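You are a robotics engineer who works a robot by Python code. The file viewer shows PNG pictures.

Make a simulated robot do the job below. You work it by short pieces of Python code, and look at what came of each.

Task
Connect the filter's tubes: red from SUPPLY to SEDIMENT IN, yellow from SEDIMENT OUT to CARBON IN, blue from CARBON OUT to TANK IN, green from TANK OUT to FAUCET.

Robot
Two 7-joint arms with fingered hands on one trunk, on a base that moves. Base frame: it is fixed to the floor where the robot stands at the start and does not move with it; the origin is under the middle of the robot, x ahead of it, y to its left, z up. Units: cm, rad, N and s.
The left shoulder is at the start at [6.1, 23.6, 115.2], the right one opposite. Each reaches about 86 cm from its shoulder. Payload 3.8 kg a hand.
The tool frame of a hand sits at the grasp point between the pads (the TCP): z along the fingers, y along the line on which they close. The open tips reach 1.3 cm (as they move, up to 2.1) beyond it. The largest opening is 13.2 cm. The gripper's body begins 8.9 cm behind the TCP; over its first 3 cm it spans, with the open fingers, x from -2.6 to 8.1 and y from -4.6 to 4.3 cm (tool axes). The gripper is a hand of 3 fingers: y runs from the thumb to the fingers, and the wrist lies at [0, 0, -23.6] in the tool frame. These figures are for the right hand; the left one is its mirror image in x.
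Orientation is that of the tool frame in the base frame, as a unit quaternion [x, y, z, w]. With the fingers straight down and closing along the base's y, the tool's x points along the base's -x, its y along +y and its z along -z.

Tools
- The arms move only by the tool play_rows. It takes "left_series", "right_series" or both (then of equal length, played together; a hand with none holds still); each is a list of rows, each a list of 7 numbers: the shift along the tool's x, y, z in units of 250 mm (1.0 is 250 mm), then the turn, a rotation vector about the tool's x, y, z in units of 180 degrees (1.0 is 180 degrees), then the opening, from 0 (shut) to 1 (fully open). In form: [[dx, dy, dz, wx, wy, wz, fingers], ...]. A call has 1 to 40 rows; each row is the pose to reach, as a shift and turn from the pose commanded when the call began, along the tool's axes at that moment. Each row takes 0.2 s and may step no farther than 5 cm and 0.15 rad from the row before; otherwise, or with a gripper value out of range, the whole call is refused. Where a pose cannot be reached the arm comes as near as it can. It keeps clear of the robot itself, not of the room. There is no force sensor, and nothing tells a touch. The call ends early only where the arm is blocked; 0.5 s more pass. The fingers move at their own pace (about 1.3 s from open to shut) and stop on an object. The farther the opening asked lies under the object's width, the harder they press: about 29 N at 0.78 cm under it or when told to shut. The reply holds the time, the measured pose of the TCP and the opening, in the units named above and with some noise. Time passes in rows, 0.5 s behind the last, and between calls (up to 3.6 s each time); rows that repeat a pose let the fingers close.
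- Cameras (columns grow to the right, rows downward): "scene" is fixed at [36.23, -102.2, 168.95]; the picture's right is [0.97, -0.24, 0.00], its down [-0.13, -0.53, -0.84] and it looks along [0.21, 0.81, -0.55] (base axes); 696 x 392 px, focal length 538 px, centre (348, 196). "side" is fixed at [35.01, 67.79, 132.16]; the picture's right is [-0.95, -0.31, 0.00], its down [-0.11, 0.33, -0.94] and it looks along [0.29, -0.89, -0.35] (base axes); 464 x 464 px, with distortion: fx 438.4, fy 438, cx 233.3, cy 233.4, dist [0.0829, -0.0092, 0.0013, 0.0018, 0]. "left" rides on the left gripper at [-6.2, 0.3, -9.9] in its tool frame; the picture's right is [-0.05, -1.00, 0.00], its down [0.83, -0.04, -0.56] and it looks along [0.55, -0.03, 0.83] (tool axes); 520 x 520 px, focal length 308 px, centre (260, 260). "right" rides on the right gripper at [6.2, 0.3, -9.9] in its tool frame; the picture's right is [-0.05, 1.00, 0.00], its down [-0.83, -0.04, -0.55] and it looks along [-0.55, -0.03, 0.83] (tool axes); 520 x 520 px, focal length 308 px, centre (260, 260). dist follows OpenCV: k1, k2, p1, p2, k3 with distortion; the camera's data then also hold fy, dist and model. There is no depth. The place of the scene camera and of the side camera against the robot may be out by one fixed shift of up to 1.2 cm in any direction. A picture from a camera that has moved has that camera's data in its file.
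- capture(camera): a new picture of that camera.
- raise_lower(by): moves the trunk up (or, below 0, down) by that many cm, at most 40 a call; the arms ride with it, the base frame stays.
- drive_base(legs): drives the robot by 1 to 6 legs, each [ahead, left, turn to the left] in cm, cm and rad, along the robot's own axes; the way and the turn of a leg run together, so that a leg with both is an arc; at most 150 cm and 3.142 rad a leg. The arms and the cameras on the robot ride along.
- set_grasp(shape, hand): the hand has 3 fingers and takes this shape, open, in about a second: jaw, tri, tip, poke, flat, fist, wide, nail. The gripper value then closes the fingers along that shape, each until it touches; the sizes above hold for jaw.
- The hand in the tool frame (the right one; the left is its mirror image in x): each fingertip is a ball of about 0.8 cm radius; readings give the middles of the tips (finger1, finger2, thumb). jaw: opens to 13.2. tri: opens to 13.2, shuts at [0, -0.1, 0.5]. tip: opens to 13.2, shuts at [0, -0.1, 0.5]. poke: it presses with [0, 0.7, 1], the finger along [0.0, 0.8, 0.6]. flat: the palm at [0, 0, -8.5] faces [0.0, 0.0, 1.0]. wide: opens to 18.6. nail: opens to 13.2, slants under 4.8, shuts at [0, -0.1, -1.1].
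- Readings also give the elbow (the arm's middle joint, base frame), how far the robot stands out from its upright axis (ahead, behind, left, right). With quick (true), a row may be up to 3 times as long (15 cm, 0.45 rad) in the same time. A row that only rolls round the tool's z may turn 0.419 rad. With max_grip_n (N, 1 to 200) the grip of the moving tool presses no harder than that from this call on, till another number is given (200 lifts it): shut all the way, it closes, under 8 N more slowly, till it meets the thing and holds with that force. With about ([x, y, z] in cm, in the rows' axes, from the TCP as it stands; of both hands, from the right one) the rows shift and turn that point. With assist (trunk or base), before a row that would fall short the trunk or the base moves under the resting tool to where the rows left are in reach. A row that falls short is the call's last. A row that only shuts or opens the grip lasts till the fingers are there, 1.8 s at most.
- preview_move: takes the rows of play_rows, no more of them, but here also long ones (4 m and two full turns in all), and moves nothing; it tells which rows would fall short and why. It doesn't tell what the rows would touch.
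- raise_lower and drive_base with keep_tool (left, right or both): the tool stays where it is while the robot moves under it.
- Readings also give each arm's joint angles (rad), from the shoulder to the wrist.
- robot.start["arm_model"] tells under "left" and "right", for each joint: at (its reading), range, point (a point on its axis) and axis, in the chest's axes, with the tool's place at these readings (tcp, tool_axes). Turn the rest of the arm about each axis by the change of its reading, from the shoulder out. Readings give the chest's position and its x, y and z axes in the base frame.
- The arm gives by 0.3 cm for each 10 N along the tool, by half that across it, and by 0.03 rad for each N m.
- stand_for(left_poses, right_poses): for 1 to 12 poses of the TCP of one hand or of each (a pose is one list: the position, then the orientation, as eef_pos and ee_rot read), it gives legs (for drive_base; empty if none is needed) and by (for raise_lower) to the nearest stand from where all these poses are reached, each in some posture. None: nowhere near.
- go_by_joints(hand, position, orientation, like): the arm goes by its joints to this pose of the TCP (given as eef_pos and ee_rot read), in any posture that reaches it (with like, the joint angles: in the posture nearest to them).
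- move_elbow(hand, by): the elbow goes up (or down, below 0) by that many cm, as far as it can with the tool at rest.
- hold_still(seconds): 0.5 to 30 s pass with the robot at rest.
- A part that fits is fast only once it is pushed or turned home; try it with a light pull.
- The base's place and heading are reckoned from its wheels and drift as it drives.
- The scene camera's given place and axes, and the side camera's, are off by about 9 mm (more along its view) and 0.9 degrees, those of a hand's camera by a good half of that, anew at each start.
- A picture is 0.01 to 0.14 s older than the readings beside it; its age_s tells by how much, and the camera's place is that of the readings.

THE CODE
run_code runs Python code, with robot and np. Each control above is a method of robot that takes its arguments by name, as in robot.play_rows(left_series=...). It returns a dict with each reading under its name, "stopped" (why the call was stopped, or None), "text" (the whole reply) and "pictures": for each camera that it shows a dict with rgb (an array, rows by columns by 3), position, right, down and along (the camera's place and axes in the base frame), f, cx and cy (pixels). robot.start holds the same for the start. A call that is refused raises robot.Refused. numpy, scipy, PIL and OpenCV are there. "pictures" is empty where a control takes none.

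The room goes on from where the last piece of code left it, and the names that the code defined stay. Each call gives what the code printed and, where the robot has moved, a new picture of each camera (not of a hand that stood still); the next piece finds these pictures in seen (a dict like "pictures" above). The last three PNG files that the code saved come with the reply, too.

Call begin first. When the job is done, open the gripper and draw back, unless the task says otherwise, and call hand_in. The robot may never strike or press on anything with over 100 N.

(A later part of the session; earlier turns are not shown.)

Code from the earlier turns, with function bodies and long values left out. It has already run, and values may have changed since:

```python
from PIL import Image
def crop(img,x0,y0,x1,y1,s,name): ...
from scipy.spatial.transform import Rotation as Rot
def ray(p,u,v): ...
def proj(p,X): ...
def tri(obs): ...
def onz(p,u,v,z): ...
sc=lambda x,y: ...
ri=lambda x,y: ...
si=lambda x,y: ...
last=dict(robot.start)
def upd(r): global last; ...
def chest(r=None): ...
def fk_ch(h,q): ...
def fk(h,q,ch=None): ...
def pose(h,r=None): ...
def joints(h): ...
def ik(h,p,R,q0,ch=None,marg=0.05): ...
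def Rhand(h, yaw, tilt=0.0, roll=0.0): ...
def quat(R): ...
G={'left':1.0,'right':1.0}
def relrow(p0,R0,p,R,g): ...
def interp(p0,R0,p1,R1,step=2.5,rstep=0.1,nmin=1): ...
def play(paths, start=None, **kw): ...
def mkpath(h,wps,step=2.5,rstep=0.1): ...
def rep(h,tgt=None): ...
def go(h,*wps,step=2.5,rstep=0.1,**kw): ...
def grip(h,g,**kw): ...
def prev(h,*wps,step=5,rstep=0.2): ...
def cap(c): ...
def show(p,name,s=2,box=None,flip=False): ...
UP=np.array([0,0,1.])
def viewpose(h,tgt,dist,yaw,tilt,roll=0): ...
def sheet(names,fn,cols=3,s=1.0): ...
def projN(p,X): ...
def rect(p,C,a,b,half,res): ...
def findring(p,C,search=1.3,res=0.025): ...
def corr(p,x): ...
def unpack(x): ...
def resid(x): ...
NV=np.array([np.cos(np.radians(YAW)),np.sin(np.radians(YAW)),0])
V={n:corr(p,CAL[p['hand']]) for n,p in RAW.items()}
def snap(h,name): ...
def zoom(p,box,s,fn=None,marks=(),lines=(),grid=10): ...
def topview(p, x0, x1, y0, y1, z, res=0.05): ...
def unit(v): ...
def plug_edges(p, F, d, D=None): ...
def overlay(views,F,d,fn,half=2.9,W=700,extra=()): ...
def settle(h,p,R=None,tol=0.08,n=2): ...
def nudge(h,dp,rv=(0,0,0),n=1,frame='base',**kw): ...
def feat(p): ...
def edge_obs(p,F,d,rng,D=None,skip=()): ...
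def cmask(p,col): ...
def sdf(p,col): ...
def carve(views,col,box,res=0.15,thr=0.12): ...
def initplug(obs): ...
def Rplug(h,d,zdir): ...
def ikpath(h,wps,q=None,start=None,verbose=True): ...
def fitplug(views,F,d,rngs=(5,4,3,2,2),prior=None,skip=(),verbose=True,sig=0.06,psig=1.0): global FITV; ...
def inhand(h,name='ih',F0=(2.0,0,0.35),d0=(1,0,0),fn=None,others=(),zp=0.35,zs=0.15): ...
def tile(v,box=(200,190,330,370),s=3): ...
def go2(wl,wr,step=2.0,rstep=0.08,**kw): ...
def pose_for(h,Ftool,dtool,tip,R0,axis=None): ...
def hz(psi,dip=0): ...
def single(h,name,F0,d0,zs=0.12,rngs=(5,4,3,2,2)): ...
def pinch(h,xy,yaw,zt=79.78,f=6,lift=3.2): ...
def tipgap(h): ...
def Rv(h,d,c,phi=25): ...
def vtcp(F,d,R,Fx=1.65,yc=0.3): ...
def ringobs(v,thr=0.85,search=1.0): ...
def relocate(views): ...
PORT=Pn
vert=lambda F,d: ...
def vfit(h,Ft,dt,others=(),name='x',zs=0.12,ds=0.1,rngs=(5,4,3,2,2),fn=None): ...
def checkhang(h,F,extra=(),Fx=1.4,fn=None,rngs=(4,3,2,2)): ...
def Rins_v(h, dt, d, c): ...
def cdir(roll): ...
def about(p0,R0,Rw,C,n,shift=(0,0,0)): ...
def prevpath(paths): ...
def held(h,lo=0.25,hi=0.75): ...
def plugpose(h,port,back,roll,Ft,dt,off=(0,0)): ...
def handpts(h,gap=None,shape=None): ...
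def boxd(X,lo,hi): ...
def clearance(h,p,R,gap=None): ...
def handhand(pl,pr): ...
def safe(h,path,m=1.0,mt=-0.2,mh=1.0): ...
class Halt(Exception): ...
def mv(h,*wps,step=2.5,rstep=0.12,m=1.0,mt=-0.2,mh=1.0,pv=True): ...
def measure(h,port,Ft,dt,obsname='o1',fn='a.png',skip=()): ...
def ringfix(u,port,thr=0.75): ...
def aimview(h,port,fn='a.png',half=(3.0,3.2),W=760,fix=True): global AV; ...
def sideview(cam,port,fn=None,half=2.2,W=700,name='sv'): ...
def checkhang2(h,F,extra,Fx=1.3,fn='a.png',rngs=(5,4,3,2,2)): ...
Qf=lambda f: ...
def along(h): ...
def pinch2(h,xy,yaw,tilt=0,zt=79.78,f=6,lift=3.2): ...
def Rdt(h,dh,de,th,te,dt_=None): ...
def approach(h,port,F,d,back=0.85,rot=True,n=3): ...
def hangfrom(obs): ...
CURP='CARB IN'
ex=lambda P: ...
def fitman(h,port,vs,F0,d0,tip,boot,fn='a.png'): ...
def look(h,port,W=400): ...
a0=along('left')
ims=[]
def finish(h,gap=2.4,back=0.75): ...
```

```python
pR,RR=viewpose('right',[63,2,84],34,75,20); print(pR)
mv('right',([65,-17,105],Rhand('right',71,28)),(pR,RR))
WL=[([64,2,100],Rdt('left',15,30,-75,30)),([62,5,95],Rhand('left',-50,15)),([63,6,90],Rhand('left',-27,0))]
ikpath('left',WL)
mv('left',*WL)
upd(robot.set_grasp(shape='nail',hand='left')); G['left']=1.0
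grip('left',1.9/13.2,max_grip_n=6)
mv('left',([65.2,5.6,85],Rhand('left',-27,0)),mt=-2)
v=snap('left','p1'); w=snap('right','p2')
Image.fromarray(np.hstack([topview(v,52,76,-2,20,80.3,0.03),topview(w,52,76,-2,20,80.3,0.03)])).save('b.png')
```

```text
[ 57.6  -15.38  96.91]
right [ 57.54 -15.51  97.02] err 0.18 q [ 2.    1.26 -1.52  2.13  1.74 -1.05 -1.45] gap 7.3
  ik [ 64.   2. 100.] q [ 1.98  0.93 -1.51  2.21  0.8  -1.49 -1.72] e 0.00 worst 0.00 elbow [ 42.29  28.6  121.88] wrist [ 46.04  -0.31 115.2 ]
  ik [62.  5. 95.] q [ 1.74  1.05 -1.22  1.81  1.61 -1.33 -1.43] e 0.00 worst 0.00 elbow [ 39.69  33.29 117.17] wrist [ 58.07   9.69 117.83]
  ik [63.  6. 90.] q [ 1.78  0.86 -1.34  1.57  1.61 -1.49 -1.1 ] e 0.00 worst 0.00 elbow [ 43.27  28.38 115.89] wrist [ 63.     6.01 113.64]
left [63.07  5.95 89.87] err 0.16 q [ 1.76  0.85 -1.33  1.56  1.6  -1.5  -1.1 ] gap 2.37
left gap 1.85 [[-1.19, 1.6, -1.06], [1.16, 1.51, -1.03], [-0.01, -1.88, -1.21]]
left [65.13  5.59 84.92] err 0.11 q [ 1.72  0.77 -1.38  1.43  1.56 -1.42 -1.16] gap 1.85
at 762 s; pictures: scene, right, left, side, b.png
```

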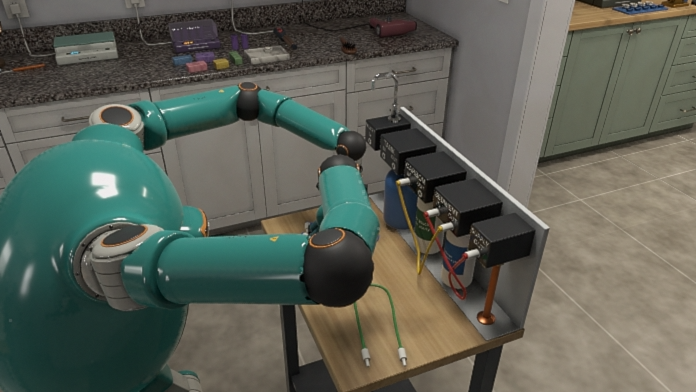

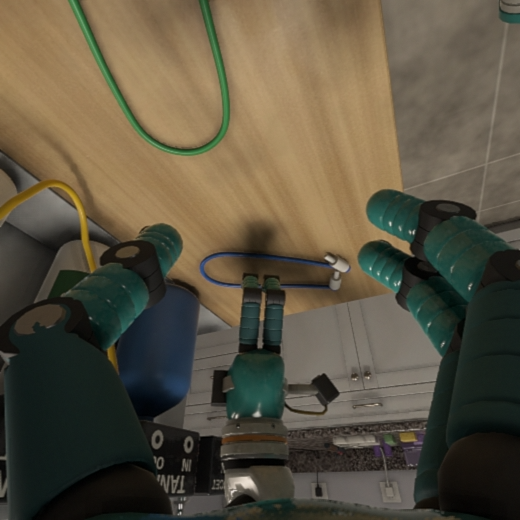

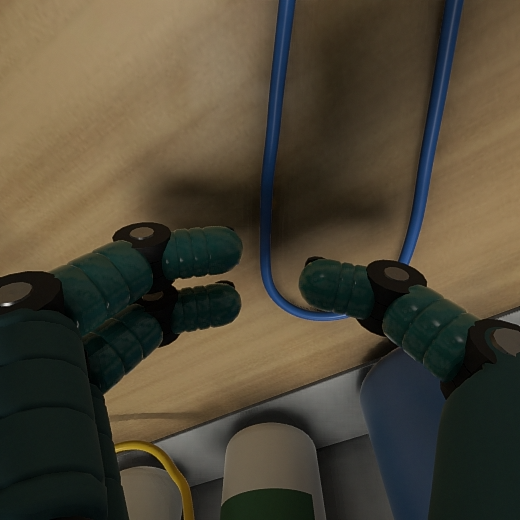

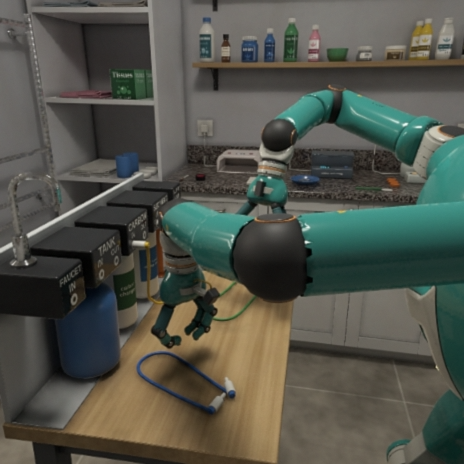

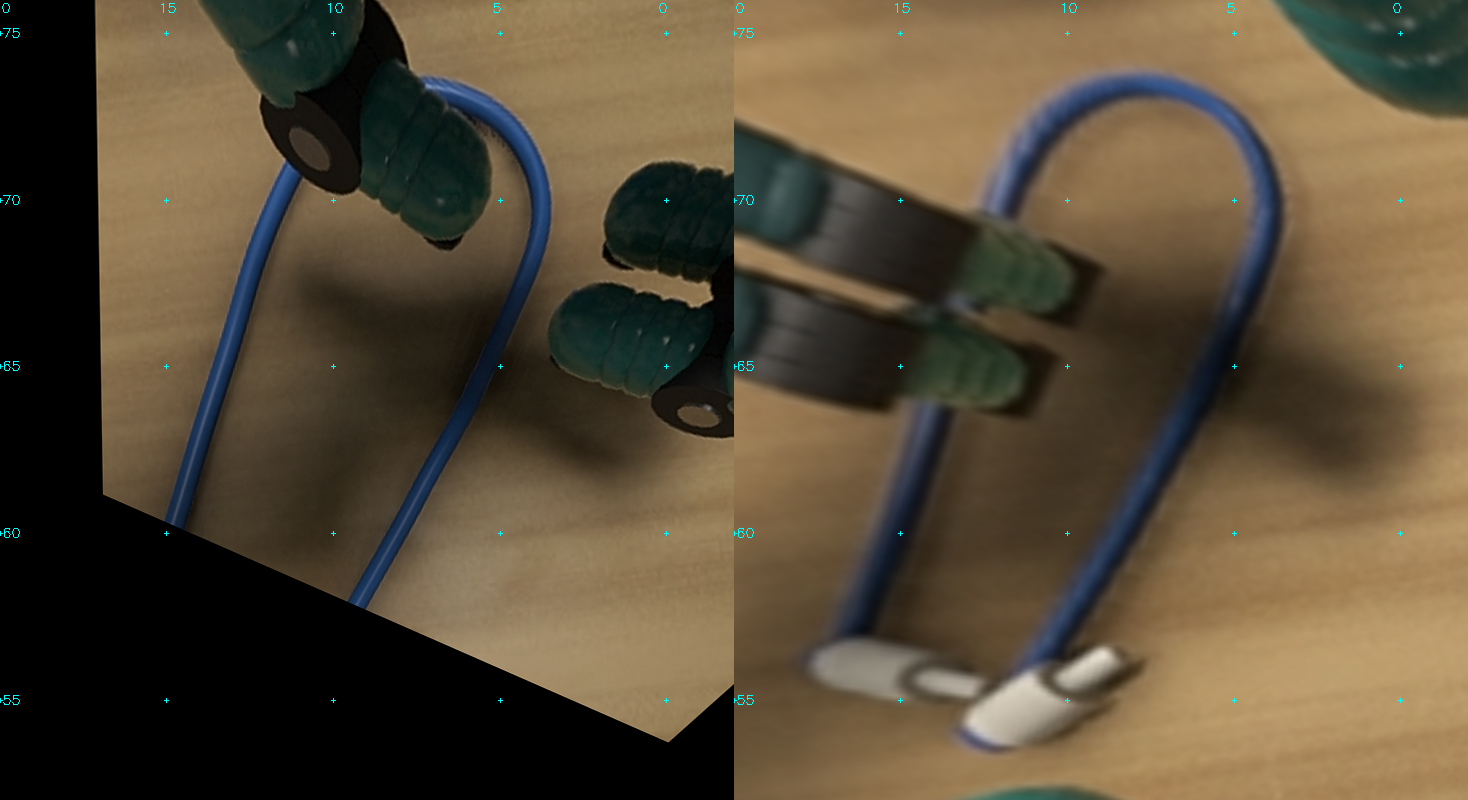

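```python
pinch2('left',(65.2,5.22),-24,0,zt=79.8)
assert tipgap('left')>1.45
mv('left',([66,6,88],Rhand('left',-10)),([68.5,6,94],Rhand('left',58)),step=1.0,rstep=0.06,mt=-2)
upd(robot.hold_still(seconds=0.5))
w=snap('right','h1'); show(w,'a.png',2); print(tipgap('left'))
```

```text
left p=[65.27  5.23 81.92] gap=1.85 q=[ 1.68  0.73 -1.39  1.4   1.52 -1.39 -1.11] elb=[44.47, 25.64, 111.58] err=[ 0.07  0.01 -0.08] rerr=[ 0.16  0.2  -0.13]
left p=[65.16  5.22 79.99] gap=1.85 q=[ 1.64  0.72 -1.4   1.39  1.49 -1.35 -1.1 ] elb=[44.17, 25.67, 110.19] err=[-0.04  0.    0.19] rerr=[ 0.09 -0.14  0.35]
left gap 0.0 [[-1.21, 0.53, -0.93], [1.19, 0.6, -0.88], [-0.03, -1.04, -1.01]]
left moved [-0.08  0.18  3.26] now [65.01  5.4  83.16] gap 0.0
[[-1.14, 0.5, -1.02], [1.22, 0.65, -1.01], [-0.02, -1.0, -1.13]] tipgap 1.575
left [68.64  5.91 93.97] err 0.17 q [ 1.86  0.74 -1.33  1.25  1.66 -1.56  0.2 ] gap 0.0
1.575
at 773 s; pictures: scene, left, side, a.png
```

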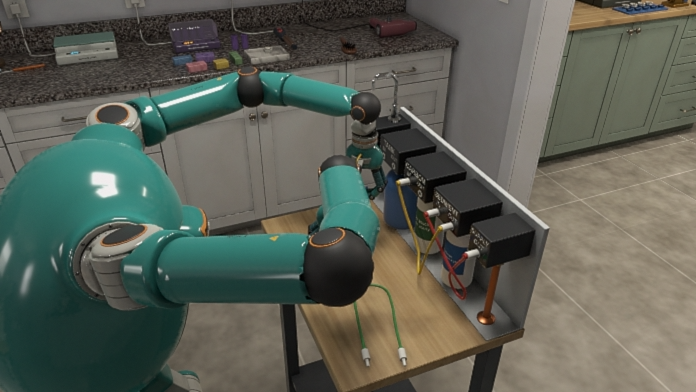

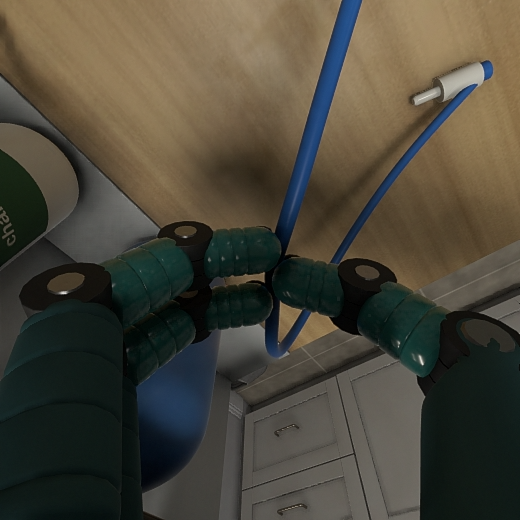

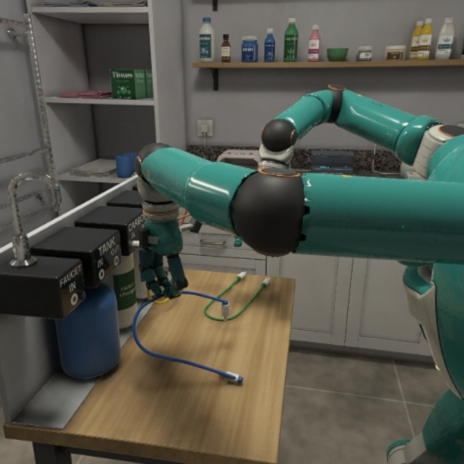

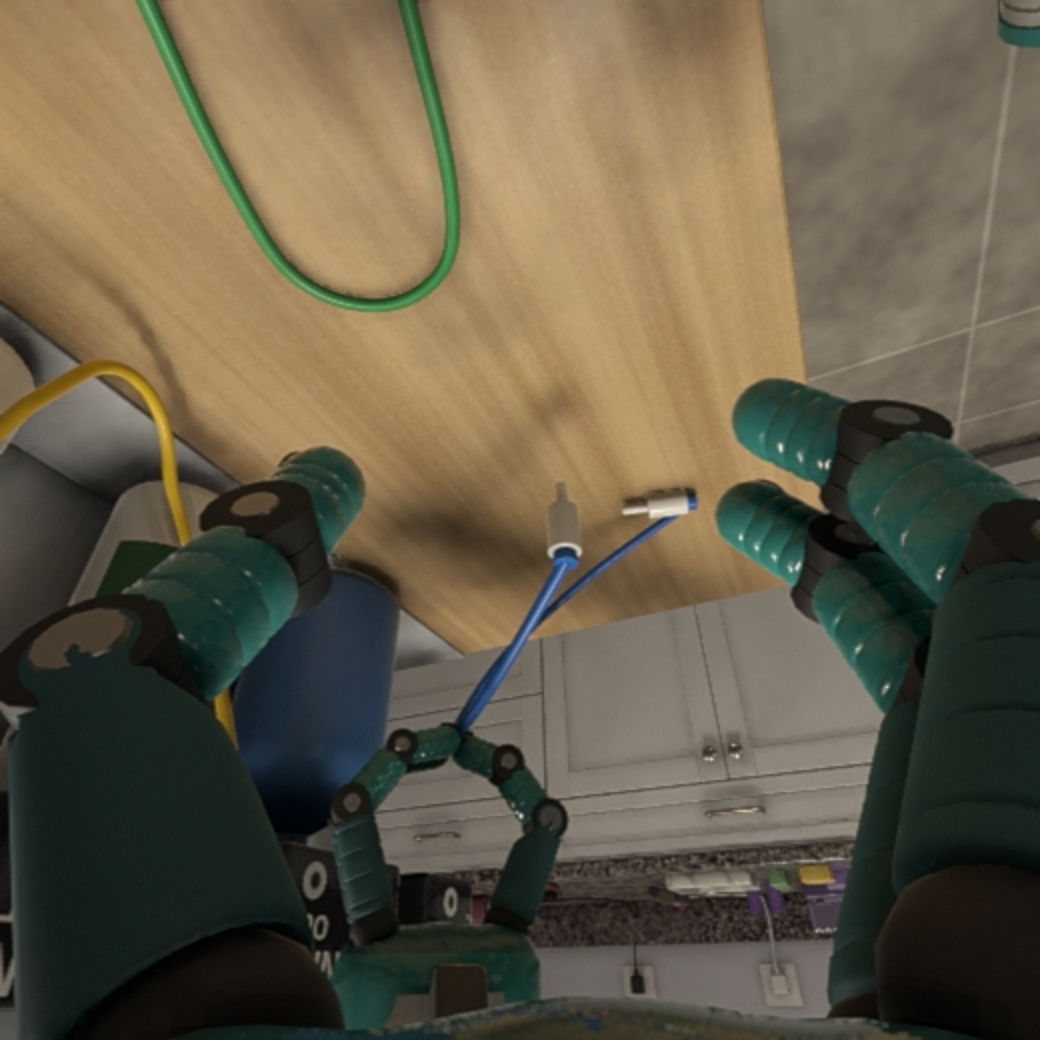

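```python
F=hangfrom([(w,(283.5,280),(280.3,242.5))])
upd(robot.set_grasp(shape='jaw',hand='right')); G['right']=5/13.2
pa,Ra=viewpose('right',F+[0,0,1],19,95,33); pb_,Rb_=viewpose('right',F+[0,0,1],19,40,28)
ikpath('right',[(pa,Ra),(pb_,Rb_)])
mv('right',(pa,Ra)); snap('right','h2')
mv('right',(pb_,Rb_)); snap('right','h3')
Image.fromarray(np.hstack([zoom(V[k],(200,180,320,300),6) for k in ('h2','h3')])).save('a.png')
```

```text
boot [60.33 -0.83 88.92] res [-0.4  0.   0.5 -0. ]
  ik [60.66 -7.68 89.49] q [ 1.72  1.04 -1.45  1.83  1.83 -0.82 -2.04] e 0.00 worst 0.00 elbow [ 51.51 -47.82 115.85] wrist [ 61.79 -20.5  109.31]
  ik [55.1  -4.86 90.08] q [ 1.8   0.81 -1.44  2.2   1.04 -1.26 -0.24] e 0.00 worst 0.01 elbow [ 53.78 -40.61 115.89] wrist [ 46.6  -12.   110.94]
right [60.6  -7.49 89.27] err 0.30 q [ 1.73  1.04 -1.47  1.83  1.84 -0.8  -2.05] gap 5.63
right [55.29 -4.94 90.22] err 0.25 q [ 1.9   0.83 -1.54  2.2   1.06 -1.18 -0.2 ] gap 5.03
at 778 s; pictures: scene, right, side, a.png
```

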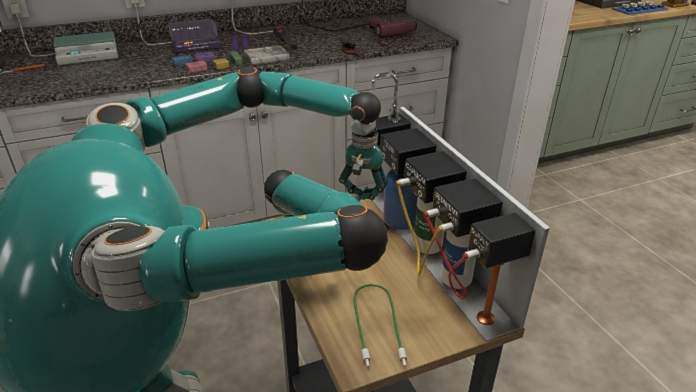

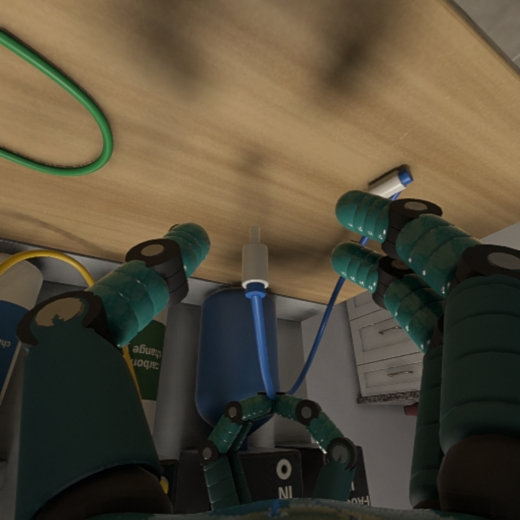

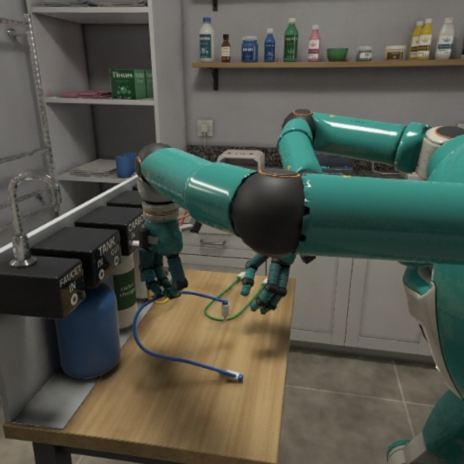

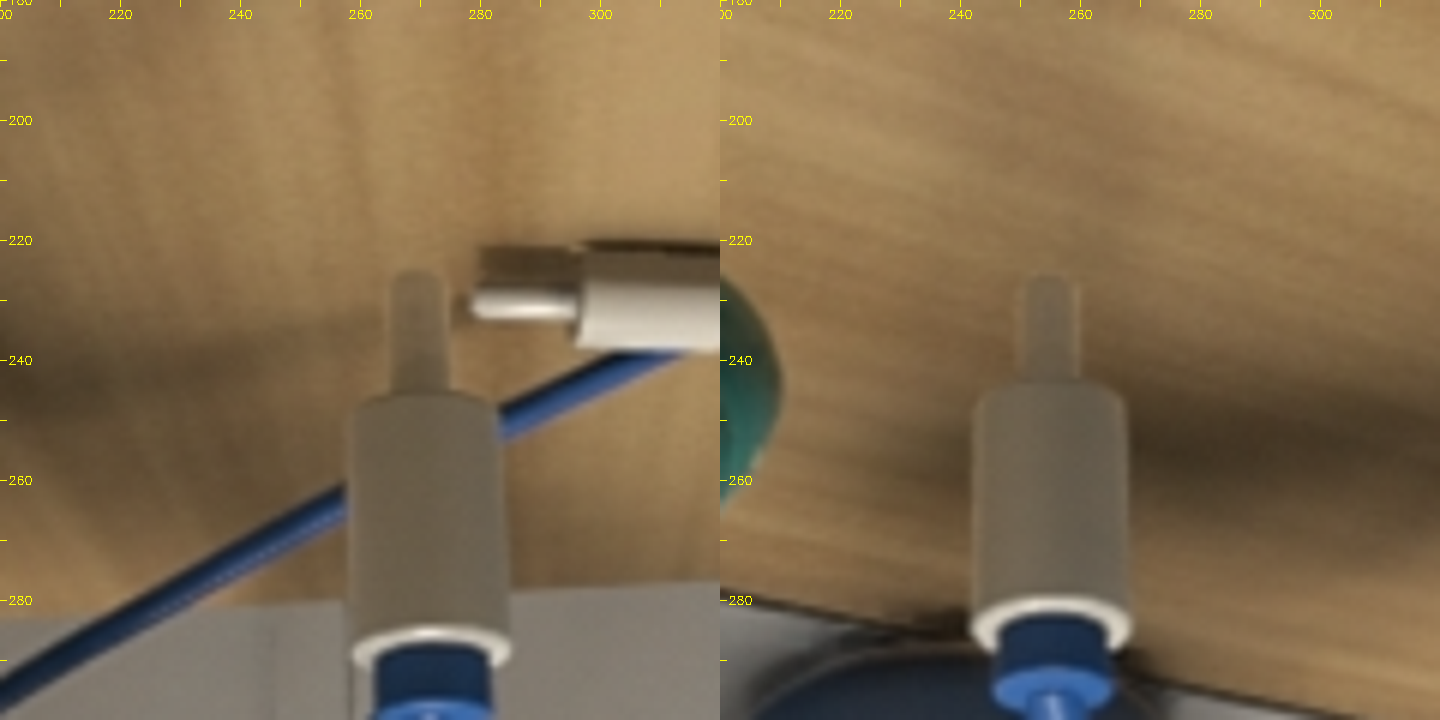

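```python
d=np.array([0,0,-1.])
F=hangfrom([(V['h2'],(272.2,299.8),(269.4,226.3)),(V['h3'],(255.4,294.7),(254.5,227.3))])
F,d2=fitplug([V['h2'],V['h3']],F,d,rngs=(2,2),sig=0.05,prior=vert,psig=0.08)
overlay(FITV,F,d2,'b.png',half=4,W=500)
HV=[V['h2'],V['h3']]
Rg=Rv('right',d,hz(228),23); pg=vtcp(F,d,Rg,1.35,0.25)
print(handhand(pose('left'),(pg,Rg)))
G['right']=3.3/13.2
mv('right',(pg-4*Rg[:,2]+1.0*Rg[:,0],Rg))
mv('right',(pg,Rg),step=0.8)
F2,gp=checkhang2('right',F,HV,Fx=1.35,rngs=(5,4,3,2,2))
```

```text
boot [59.98 -2.32 90.08] res [ 0.3 -0.9  0.1 -1.3  0.3  1.6  0.2  0.5]
fit F [59.97 -2.35 87.08] yaw -31.8 pitch -89.8 n [11, 10] med px 0.16 off [ 0.01 -0.04  0.01  0.04]
5.782197488115741
right [58.37 -4.77 92.17] err 0.27 q [ 1.95  0.85 -1.52  2.03  1.32 -1.1  -0.57] gap 3.52
right [59.92 -2.38 88.81] err 0.30 q [ 1.89  0.77 -1.54  1.91  1.27 -1.06 -0.61] gap 3.3
fit F [60.04 -2.52 87.06] yaw -32.9 pitch -89.4 n [15, 12, 10] med px 0.11 off [ 0.    0.    0.01 -0.11 -0.12  0.02]
grip point in tool [ 0.18 -0.18  0.36]
at 782 s; pictures: scene, right, side, b.png, a.png
```

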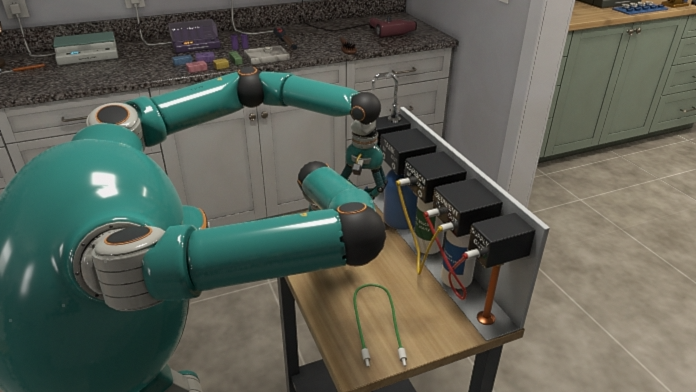

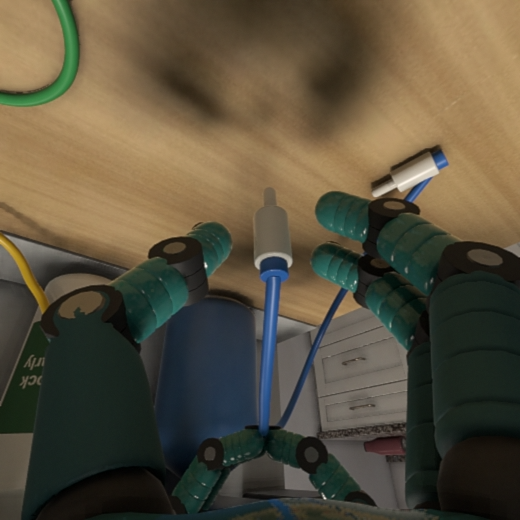

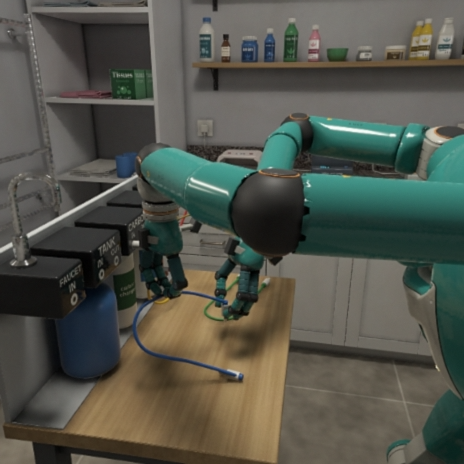

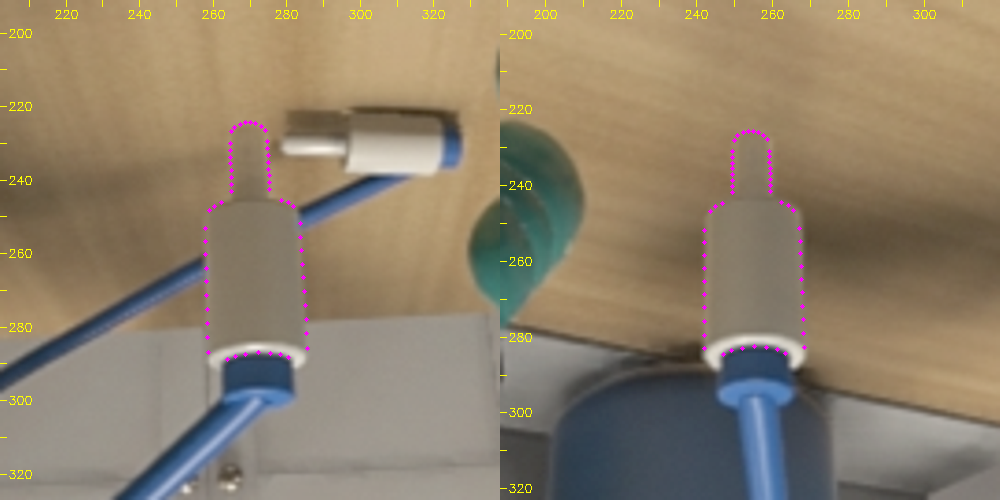

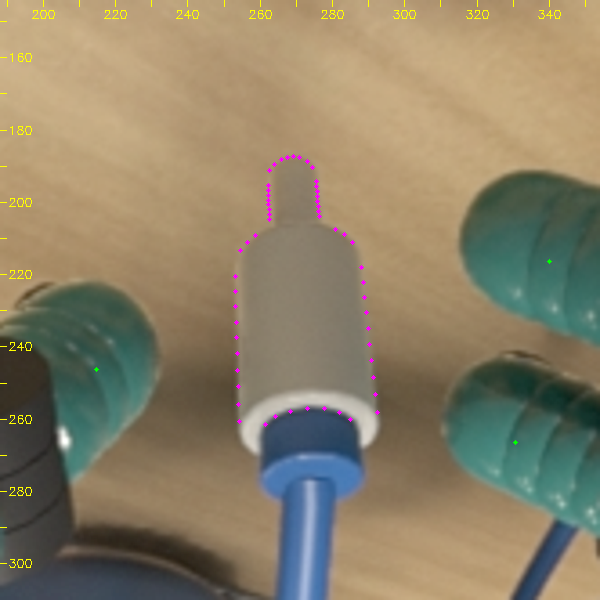

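```python
nudge('right',[0.02,-0.22,-0.15],frame='tool')
grip('right',0,max_grip_n=6)
grip('right',0,max_grip_n=10)
v=snap('right','x'); zoom(v,(220,160,350,290),5,'a.png')
Ft=np.array([0.35,0.45,1.72]); dt=unit([0.24,-0.06,0.97]); St=Ft-3.0*dt
pl,Rl=pose('left'); pr,Rr=pose('right')
Qz=Rot.from_rotvec([0,0,np.radians(30)]).as_matrix()
PL=about(pl,Rl,Qz,pl,10,shift=(0,1,0)); PR=about(pr,Rr,Qz,pl,10,shift=(0,1,0))
ikpath('left',[PL[-1]]); print(clearance('left',*PL[-1],0.3))
S=PR[-1][0]+PR[-1][1]@St; print(S, pl-S)
R2=Rdt('right',-8,22,78,8); P2=about(*PR[-1],R2@PR[-1][1].T,S,14)
CURP='CARB OUT'
pb,Rb=plugpose('right',CURP,3.0,20,Ft,dt)
WR=[([68,-6.5,95],Rdt('right',0,5,85,40)),([70,-7,100.5],Rdt('right',6,0,90,62)),(pb,Rb)]
ikpath('right',[PR[-1],P2[6],P2[-1]]+WR)
print([round(handhand(PL[-1],w),1) for w in P2[::3]],[np.round(clearance('right',*w,0.5),1) for w in P2[::6]])
```

```text
right moved [ 0.14 -0.29  0.13] now [60.06 -2.67 88.94] gap 3.3
right gap 0.63 [[1.23, 0.73, 0.53], [-1.29, 1.3, 0.48], [-0.01, -1.5, 0.45]]
right gap 0.51 [[1.19, 0.35, 0.32], [-1.29, 1.3, 0.48], [-0.04, -1.16, 0.41]]
  ik [68.63  6.92 93.94] q [ 1.86  0.77 -1.34  1.26  1.66 -1.56  0.71] e 0.00 worst 0.00 elbow [ 44.75  25.09 117.66] wrist [ 68.49   6.89 117.58]
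(1.709865714762648, 14.08455311254994)
[64.87 -4.8  90.19] [ 3.76 10.72  3.75]
  ik [65.5  -4.8  88.95] q [ 1.79  0.84 -1.44  1.63  1.64 -0.99 -1.63] e 0.00 worst 0.00 elbow [ 53.54 -41.54 115.8 ] wrist [ 63.77 -13.9  110.69]
  ik [66.05 -4.98 89.48] q [ 1.88  0.77 -1.59  1.93  0.91 -1.19 -1.16] e 0.00 worst 0.00 elbow [ 53.97 -38.6  117.45] wrist [ 53.16 -10.04 108.62]
  ik [66.25 -5.   90.23] q [ 1.9   0.55 -1.83  2.01  0.39 -1.62 -0.97] e 0.00 worst 0.00 elbow [ 54.22 -31.89 115.61] wrist [ 45.22  -7.57 100.7 ]
  ik [68.  -6.5 95. ] q [ 2.14  0.54 -2.07  2.07  0.36 -1.61 -1.41] e 0.00 worst 0.00 elbow [ 53.1  -29.87 122.7 ] wrist [ 45.6   -9.91 101.72]
  ik [ 70.   -7.  100.5] q [ 2.35  0.56 -2.18  2.1   0.43 -1.49 -1.75] e 0.00 worst 0.00 elbow [ 50.83 -29.58 129.15] wrist [ 47.37 -10.74 106.19]
  ik [ 72.21  -6.06 100.83] q [ 2.38  0.54 -2.22  2.01  0.46 -1.39 -1.89] e 0.00 worst 0.00 elbow [ 50.33 -28.63 129.86] wrist [ 49.61  -9.78 106.65]
[5.8, 5.7, 6.3, 7.6, 7.5] [array([9.2, 7.1]), array([10.5,  7.2]), array([11.2,  7.2])]
at 784 s; pictures: scene, right, side, a.png
```

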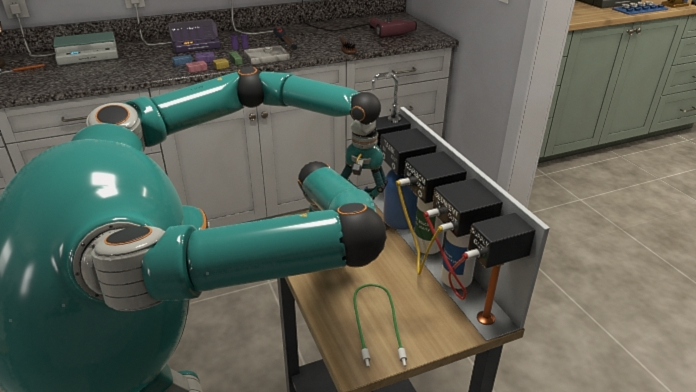

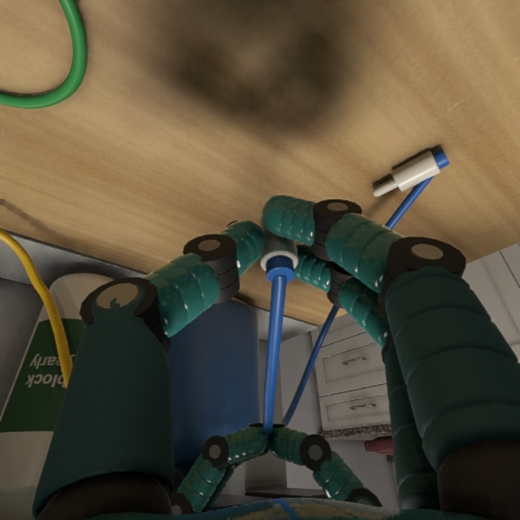

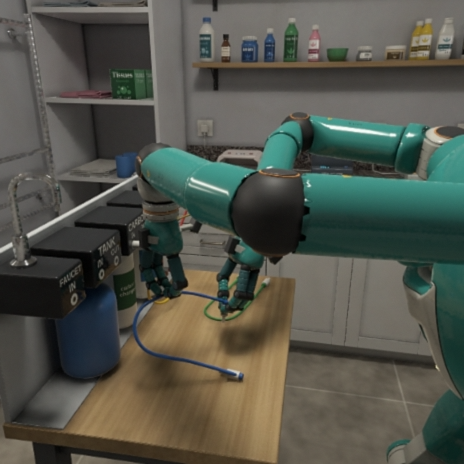

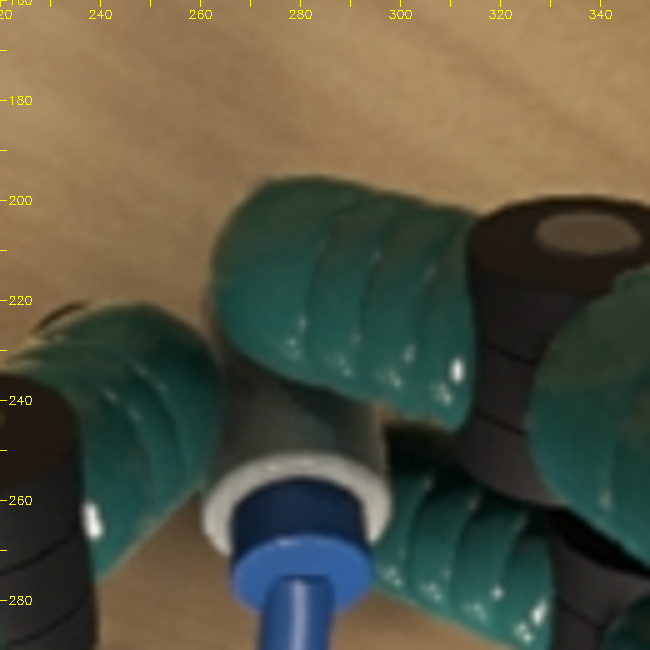

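```python
grip('right',3.3/13.2,max_grip_n=6)
upd(robot.hold_still(seconds=1.0))
F2,gp=checkhang2('right',F2,HV,Fx=1.35,rngs=(5,4,3,2,2)); print(last['right_fingertips'])
```

```text
right gap 3.26 [[1.2, 2.3, 0.53], [-1.16, 2.42, 0.52], [-0.01, -2.49, 0.36]]
fit F [60.01 -2.33 87.09] yaw -50.2 pitch -89.6 n [13, 11, 10] med px 0.09 off [ 0.   -0.   -0.01 -0.03  0.01  0.08]
grip point in tool [-0.01  0.25  0.56]
[[1.15, 2.42, 0.51], [-1.16, 2.42, 0.52], [0.03, -2.61, 0.37]]
at 787 s; pictures: scene, right, side, a.png
```

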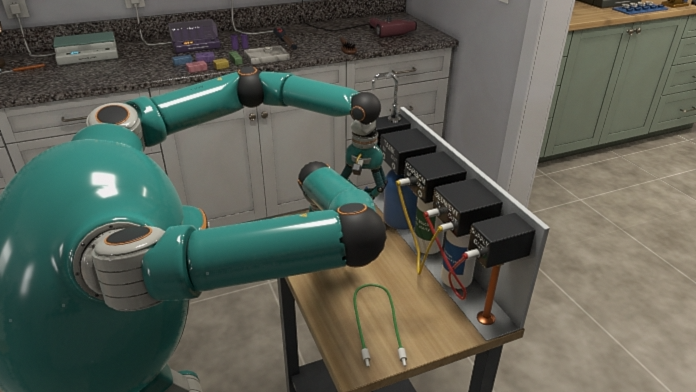

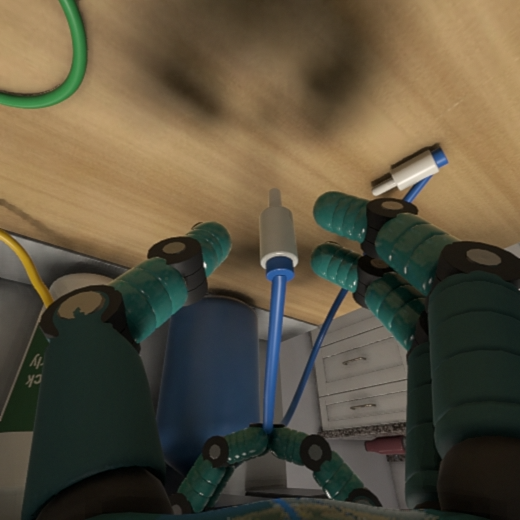

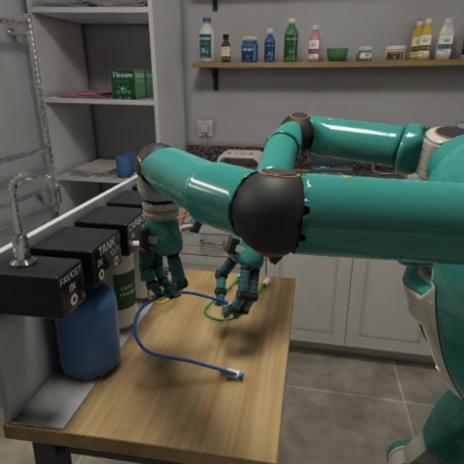

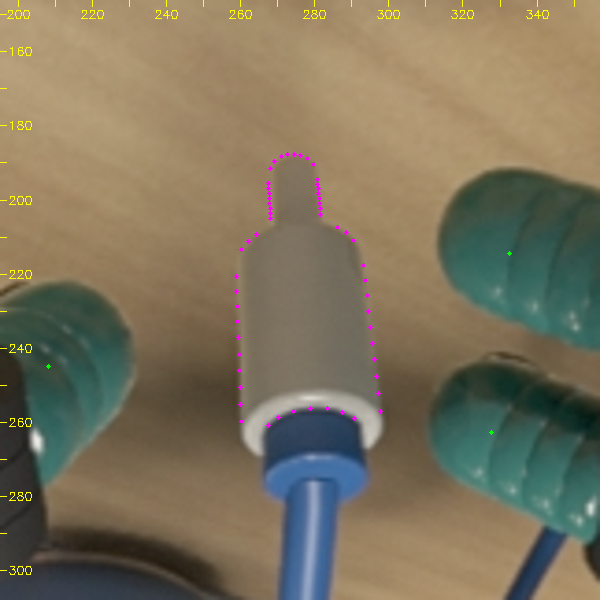

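```python
nudge('right',[-0.2,0.0,0.05],frame='tool')
F2,gp=checkhang2('right',F2,HV,Fx=1.35,rngs=(5,4,3,2,2),fn='b.png')
grip('right',0,max_grip_n=6)
grip('right',0,max_grip_n=10)
v=snap('right','x'); zoom(v,(220,160,350,290),5,'a.png')
```

```text
right moved [ 0.06  0.11 -0.07] now [60.11 -2.56 88.88] gap 3.27
fit F [60.13 -2.31 87.1 ] yaw -37.3 pitch -89.4 n [14, 11, 10] med px 0.18 off [ 0.   -0.   -0.05 -0.01 -0.03  0.13]
grip point in tool [-0.02  0.14  0.47]
right gap 0.73 [[1.21, 1.03, 0.45], [-1.2, 1.18, 0.48], [0.04, -1.07, 0.33]]
right gap 0.52 [[1.2, 1.05, 0.5], [-1.24, 1.04, 0.48], [0.04, -1.07, 0.33]]
at 790 s; pictures: scene, right, side, b.png, a.png
```

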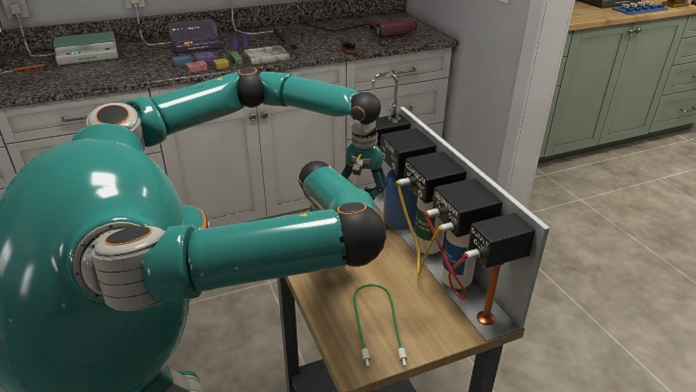

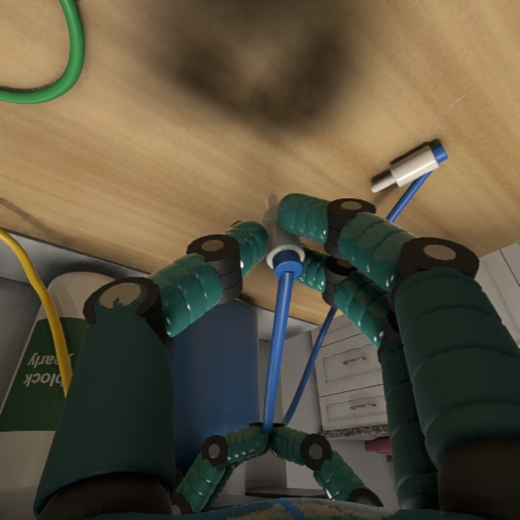

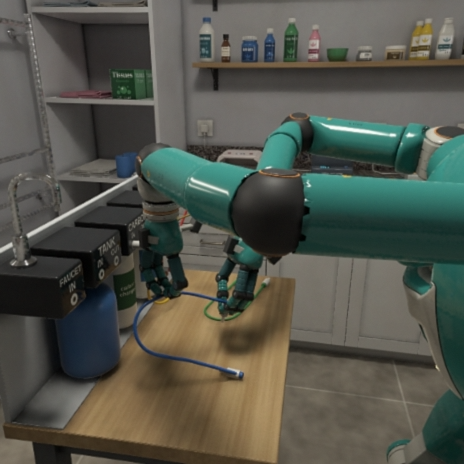

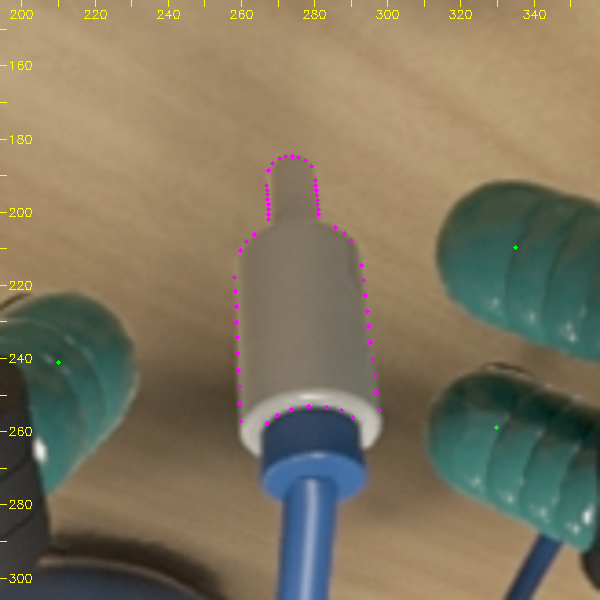

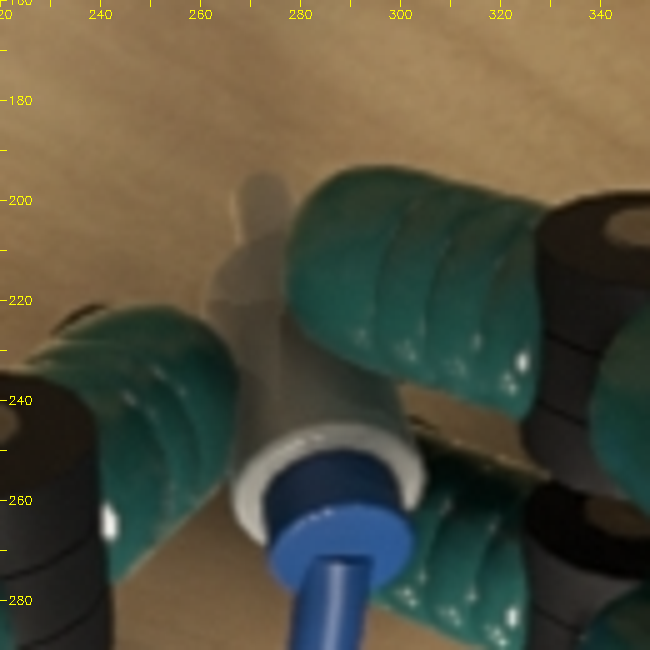

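```python
Ft=np.array([0.35,0.42,1.75]); dt=unit([0.19,-0.09,0.97]); St=Ft-3.0*dt
pl,Rl=pose('left'); pr,Rr=pose('right')
PL=about(pl,Rl,Qz,pl,10,shift=(0,1,0)); PR=about(pr,Rr,Qz,pl,10,shift=(0,1,0))
S=PR[-1][0]+PR[-1][1]@St
R2=Rdt('right',-10,22,76,10); P2=about(*PR[-1],R2@PR[-1][1].T,S,14)
play({'left':PL,'right':PR}); print(last['right_finger_gap'],last['right_fingertips'])
play({'right':P2}); print(last['right_finger_gap'],last['right_fingertips'],joints('right'),pose('right')[0],P2[-1][0])
v=snap('right','x'); zoom(v,(220,160,350,290),5,'a.png'); print(held('right'))
```

```text
0.52 [[1.21, 0.96, 0.55], [-1.24, 1.04, 0.48], [0.04, -1.07, 0.33]]
0.43 [[1.21, 0.96, 0.55], [-1.23, 0.88, 0.51], [-0.1, -1.02, 0.46]] [ 2.04  0.47 -1.91  1.97  0.58 -1.61 -0.89] [65.92 -5.01 90.42] [66.16 -4.93 90.15]
True
at 796 s; pictures: scene, right, left, side, a.png
```

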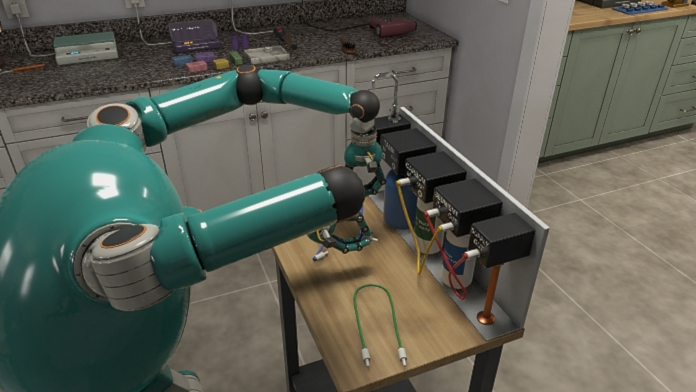

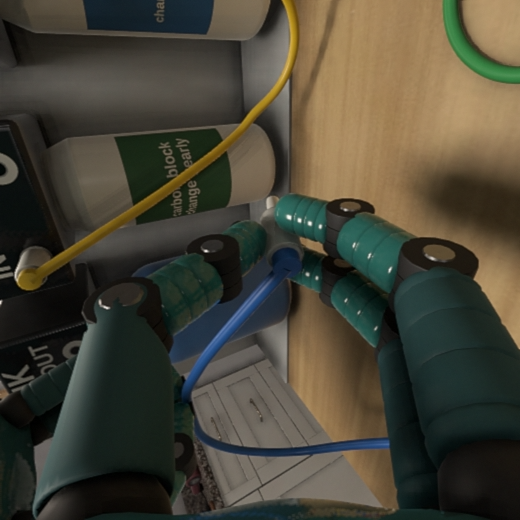

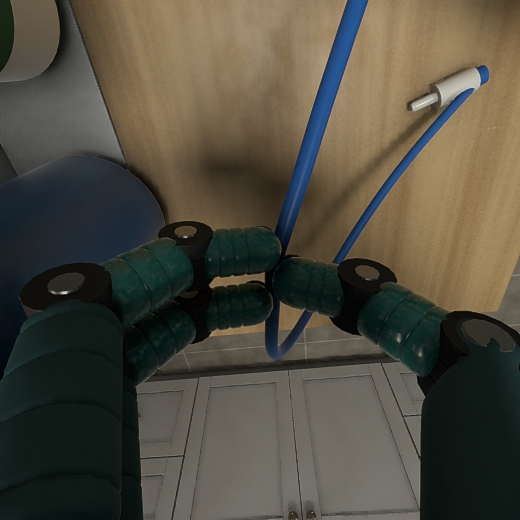

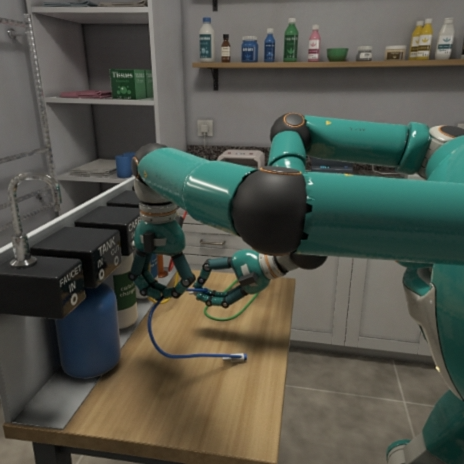

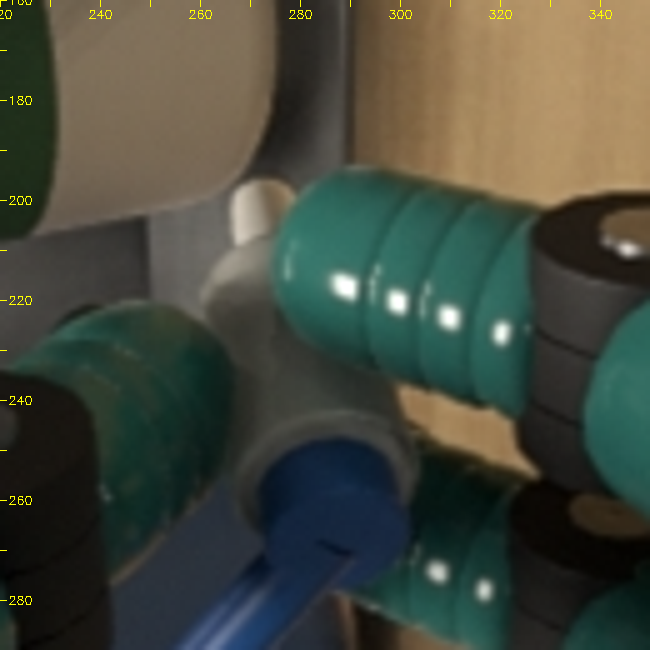

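```python
pl,Rl=pose('left')
go('left',(pl+[0.1,0.3,-6.5],Rl),step=1.0)
assert held('right')
grip('left',2.5/13.2)
pl,Rl=pose('left'); go('left',(pl+[0,0,5],Rl),(pl+[-3,4,14],Rhand('left',50,0)))
print(last['right_finger_gap'],last['right_fingertips']); assert held('right')
Ft=np.array([0.35,0.38,1.78]); dt=unit([0.16,-0.09,0.98])
pb,Rb=plugpose('right',CURP,3.0,20,Ft,dt)
po,Ro=viewpose('left',PORT[CURP]-2.5*NV,29,-55,35)
G['left']=7.3/13.2
pL_=mkpath('left',[([64,10,106],Rhand('left',0,10)),(po,Ro)],2.5,0.12)
pR_=mkpath('right',WR[:2]+[(pb,Rb)],1.0,0.08)
n=max(len(pR_),len(pL_)); ex=lambda P:P+[P[-1]]*(n-len(P))
hh=min(handhand(a,b) for a,b in zip(ex(pL_),ex(pR_)))
print(len(pR_),len(pL_),hh,min(clearance('left',*w)[0] for w in pL_),min(clearance('right',*w,0.5)[0] for w in pR_))
assert hh>2 and min(clearance('left',*w)[0] for w in pL_)>1.5
play({'left':pL_,'right':pR_}); print(joints('right'),pose('right')[0]-pb)
F,d,Ft2,dt2=measure('right',CURP,Ft,dt); print(Ft2,dt2)
```

```text
left p=[68.74  7.03 87.44] gap=0.0 q=[ 1.78  0.74 -1.37  1.26  1.61 -1.46  0.71] elb=[44.98, 25.36, 114.3] err=[-0.06  0.   -0.2 ] rerr=[0. 0. 0.]
left gap 2.37 [[-1.18, 2.17, -1.06], [1.2, 2.09, -1.12], [-0.04, -2.27, -1.16]]
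left p=[ 65.9  11.1 101.5] gap=2.38 q=[ 1.92  0.93 -1.27  1.39  1.73 -1.68  0.05] elb=[41.96, 29.23, 121.1] err=[0.16 0.03 0.03] rerr=[ 0.25 -0.26  0.05]
0.44 [[1.21, 0.96, 0.55], [-1.15, 0.99, 0.48], [-0.04, -0.97, 0.27]]
18 17 5.668395603543086 4.684033886161098 4.858323079125436
[ 2.38  0.43 -2.26  1.97  0.49 -1.48 -1.8 ] [-0.12  0.09  0.04]
ring 0.97 [-0.21  0.1 ]; ring 0.96 [-0.09 -0.11]; 
fit F [ 73.82  -6.32 100.55] yaw 9.4 pitch -1.3 n [29, 30] med px 0.19 off [-0.   -0.   -0.   -0.01]
tip rel port (n,l,up) [-3.17  0.06 -0.07] axis left 1.5 up -1.3 gap 0.44 [[1.21, 0.96, 0.55], [-1.15, 0.99, 0.48], [-0.04, -0.97, 0.27]]
[0.3  0.49 1.74] [ 0.12 -0.1   0.99]
at 806 s; pictures: scene, right, left, side, a.png
```

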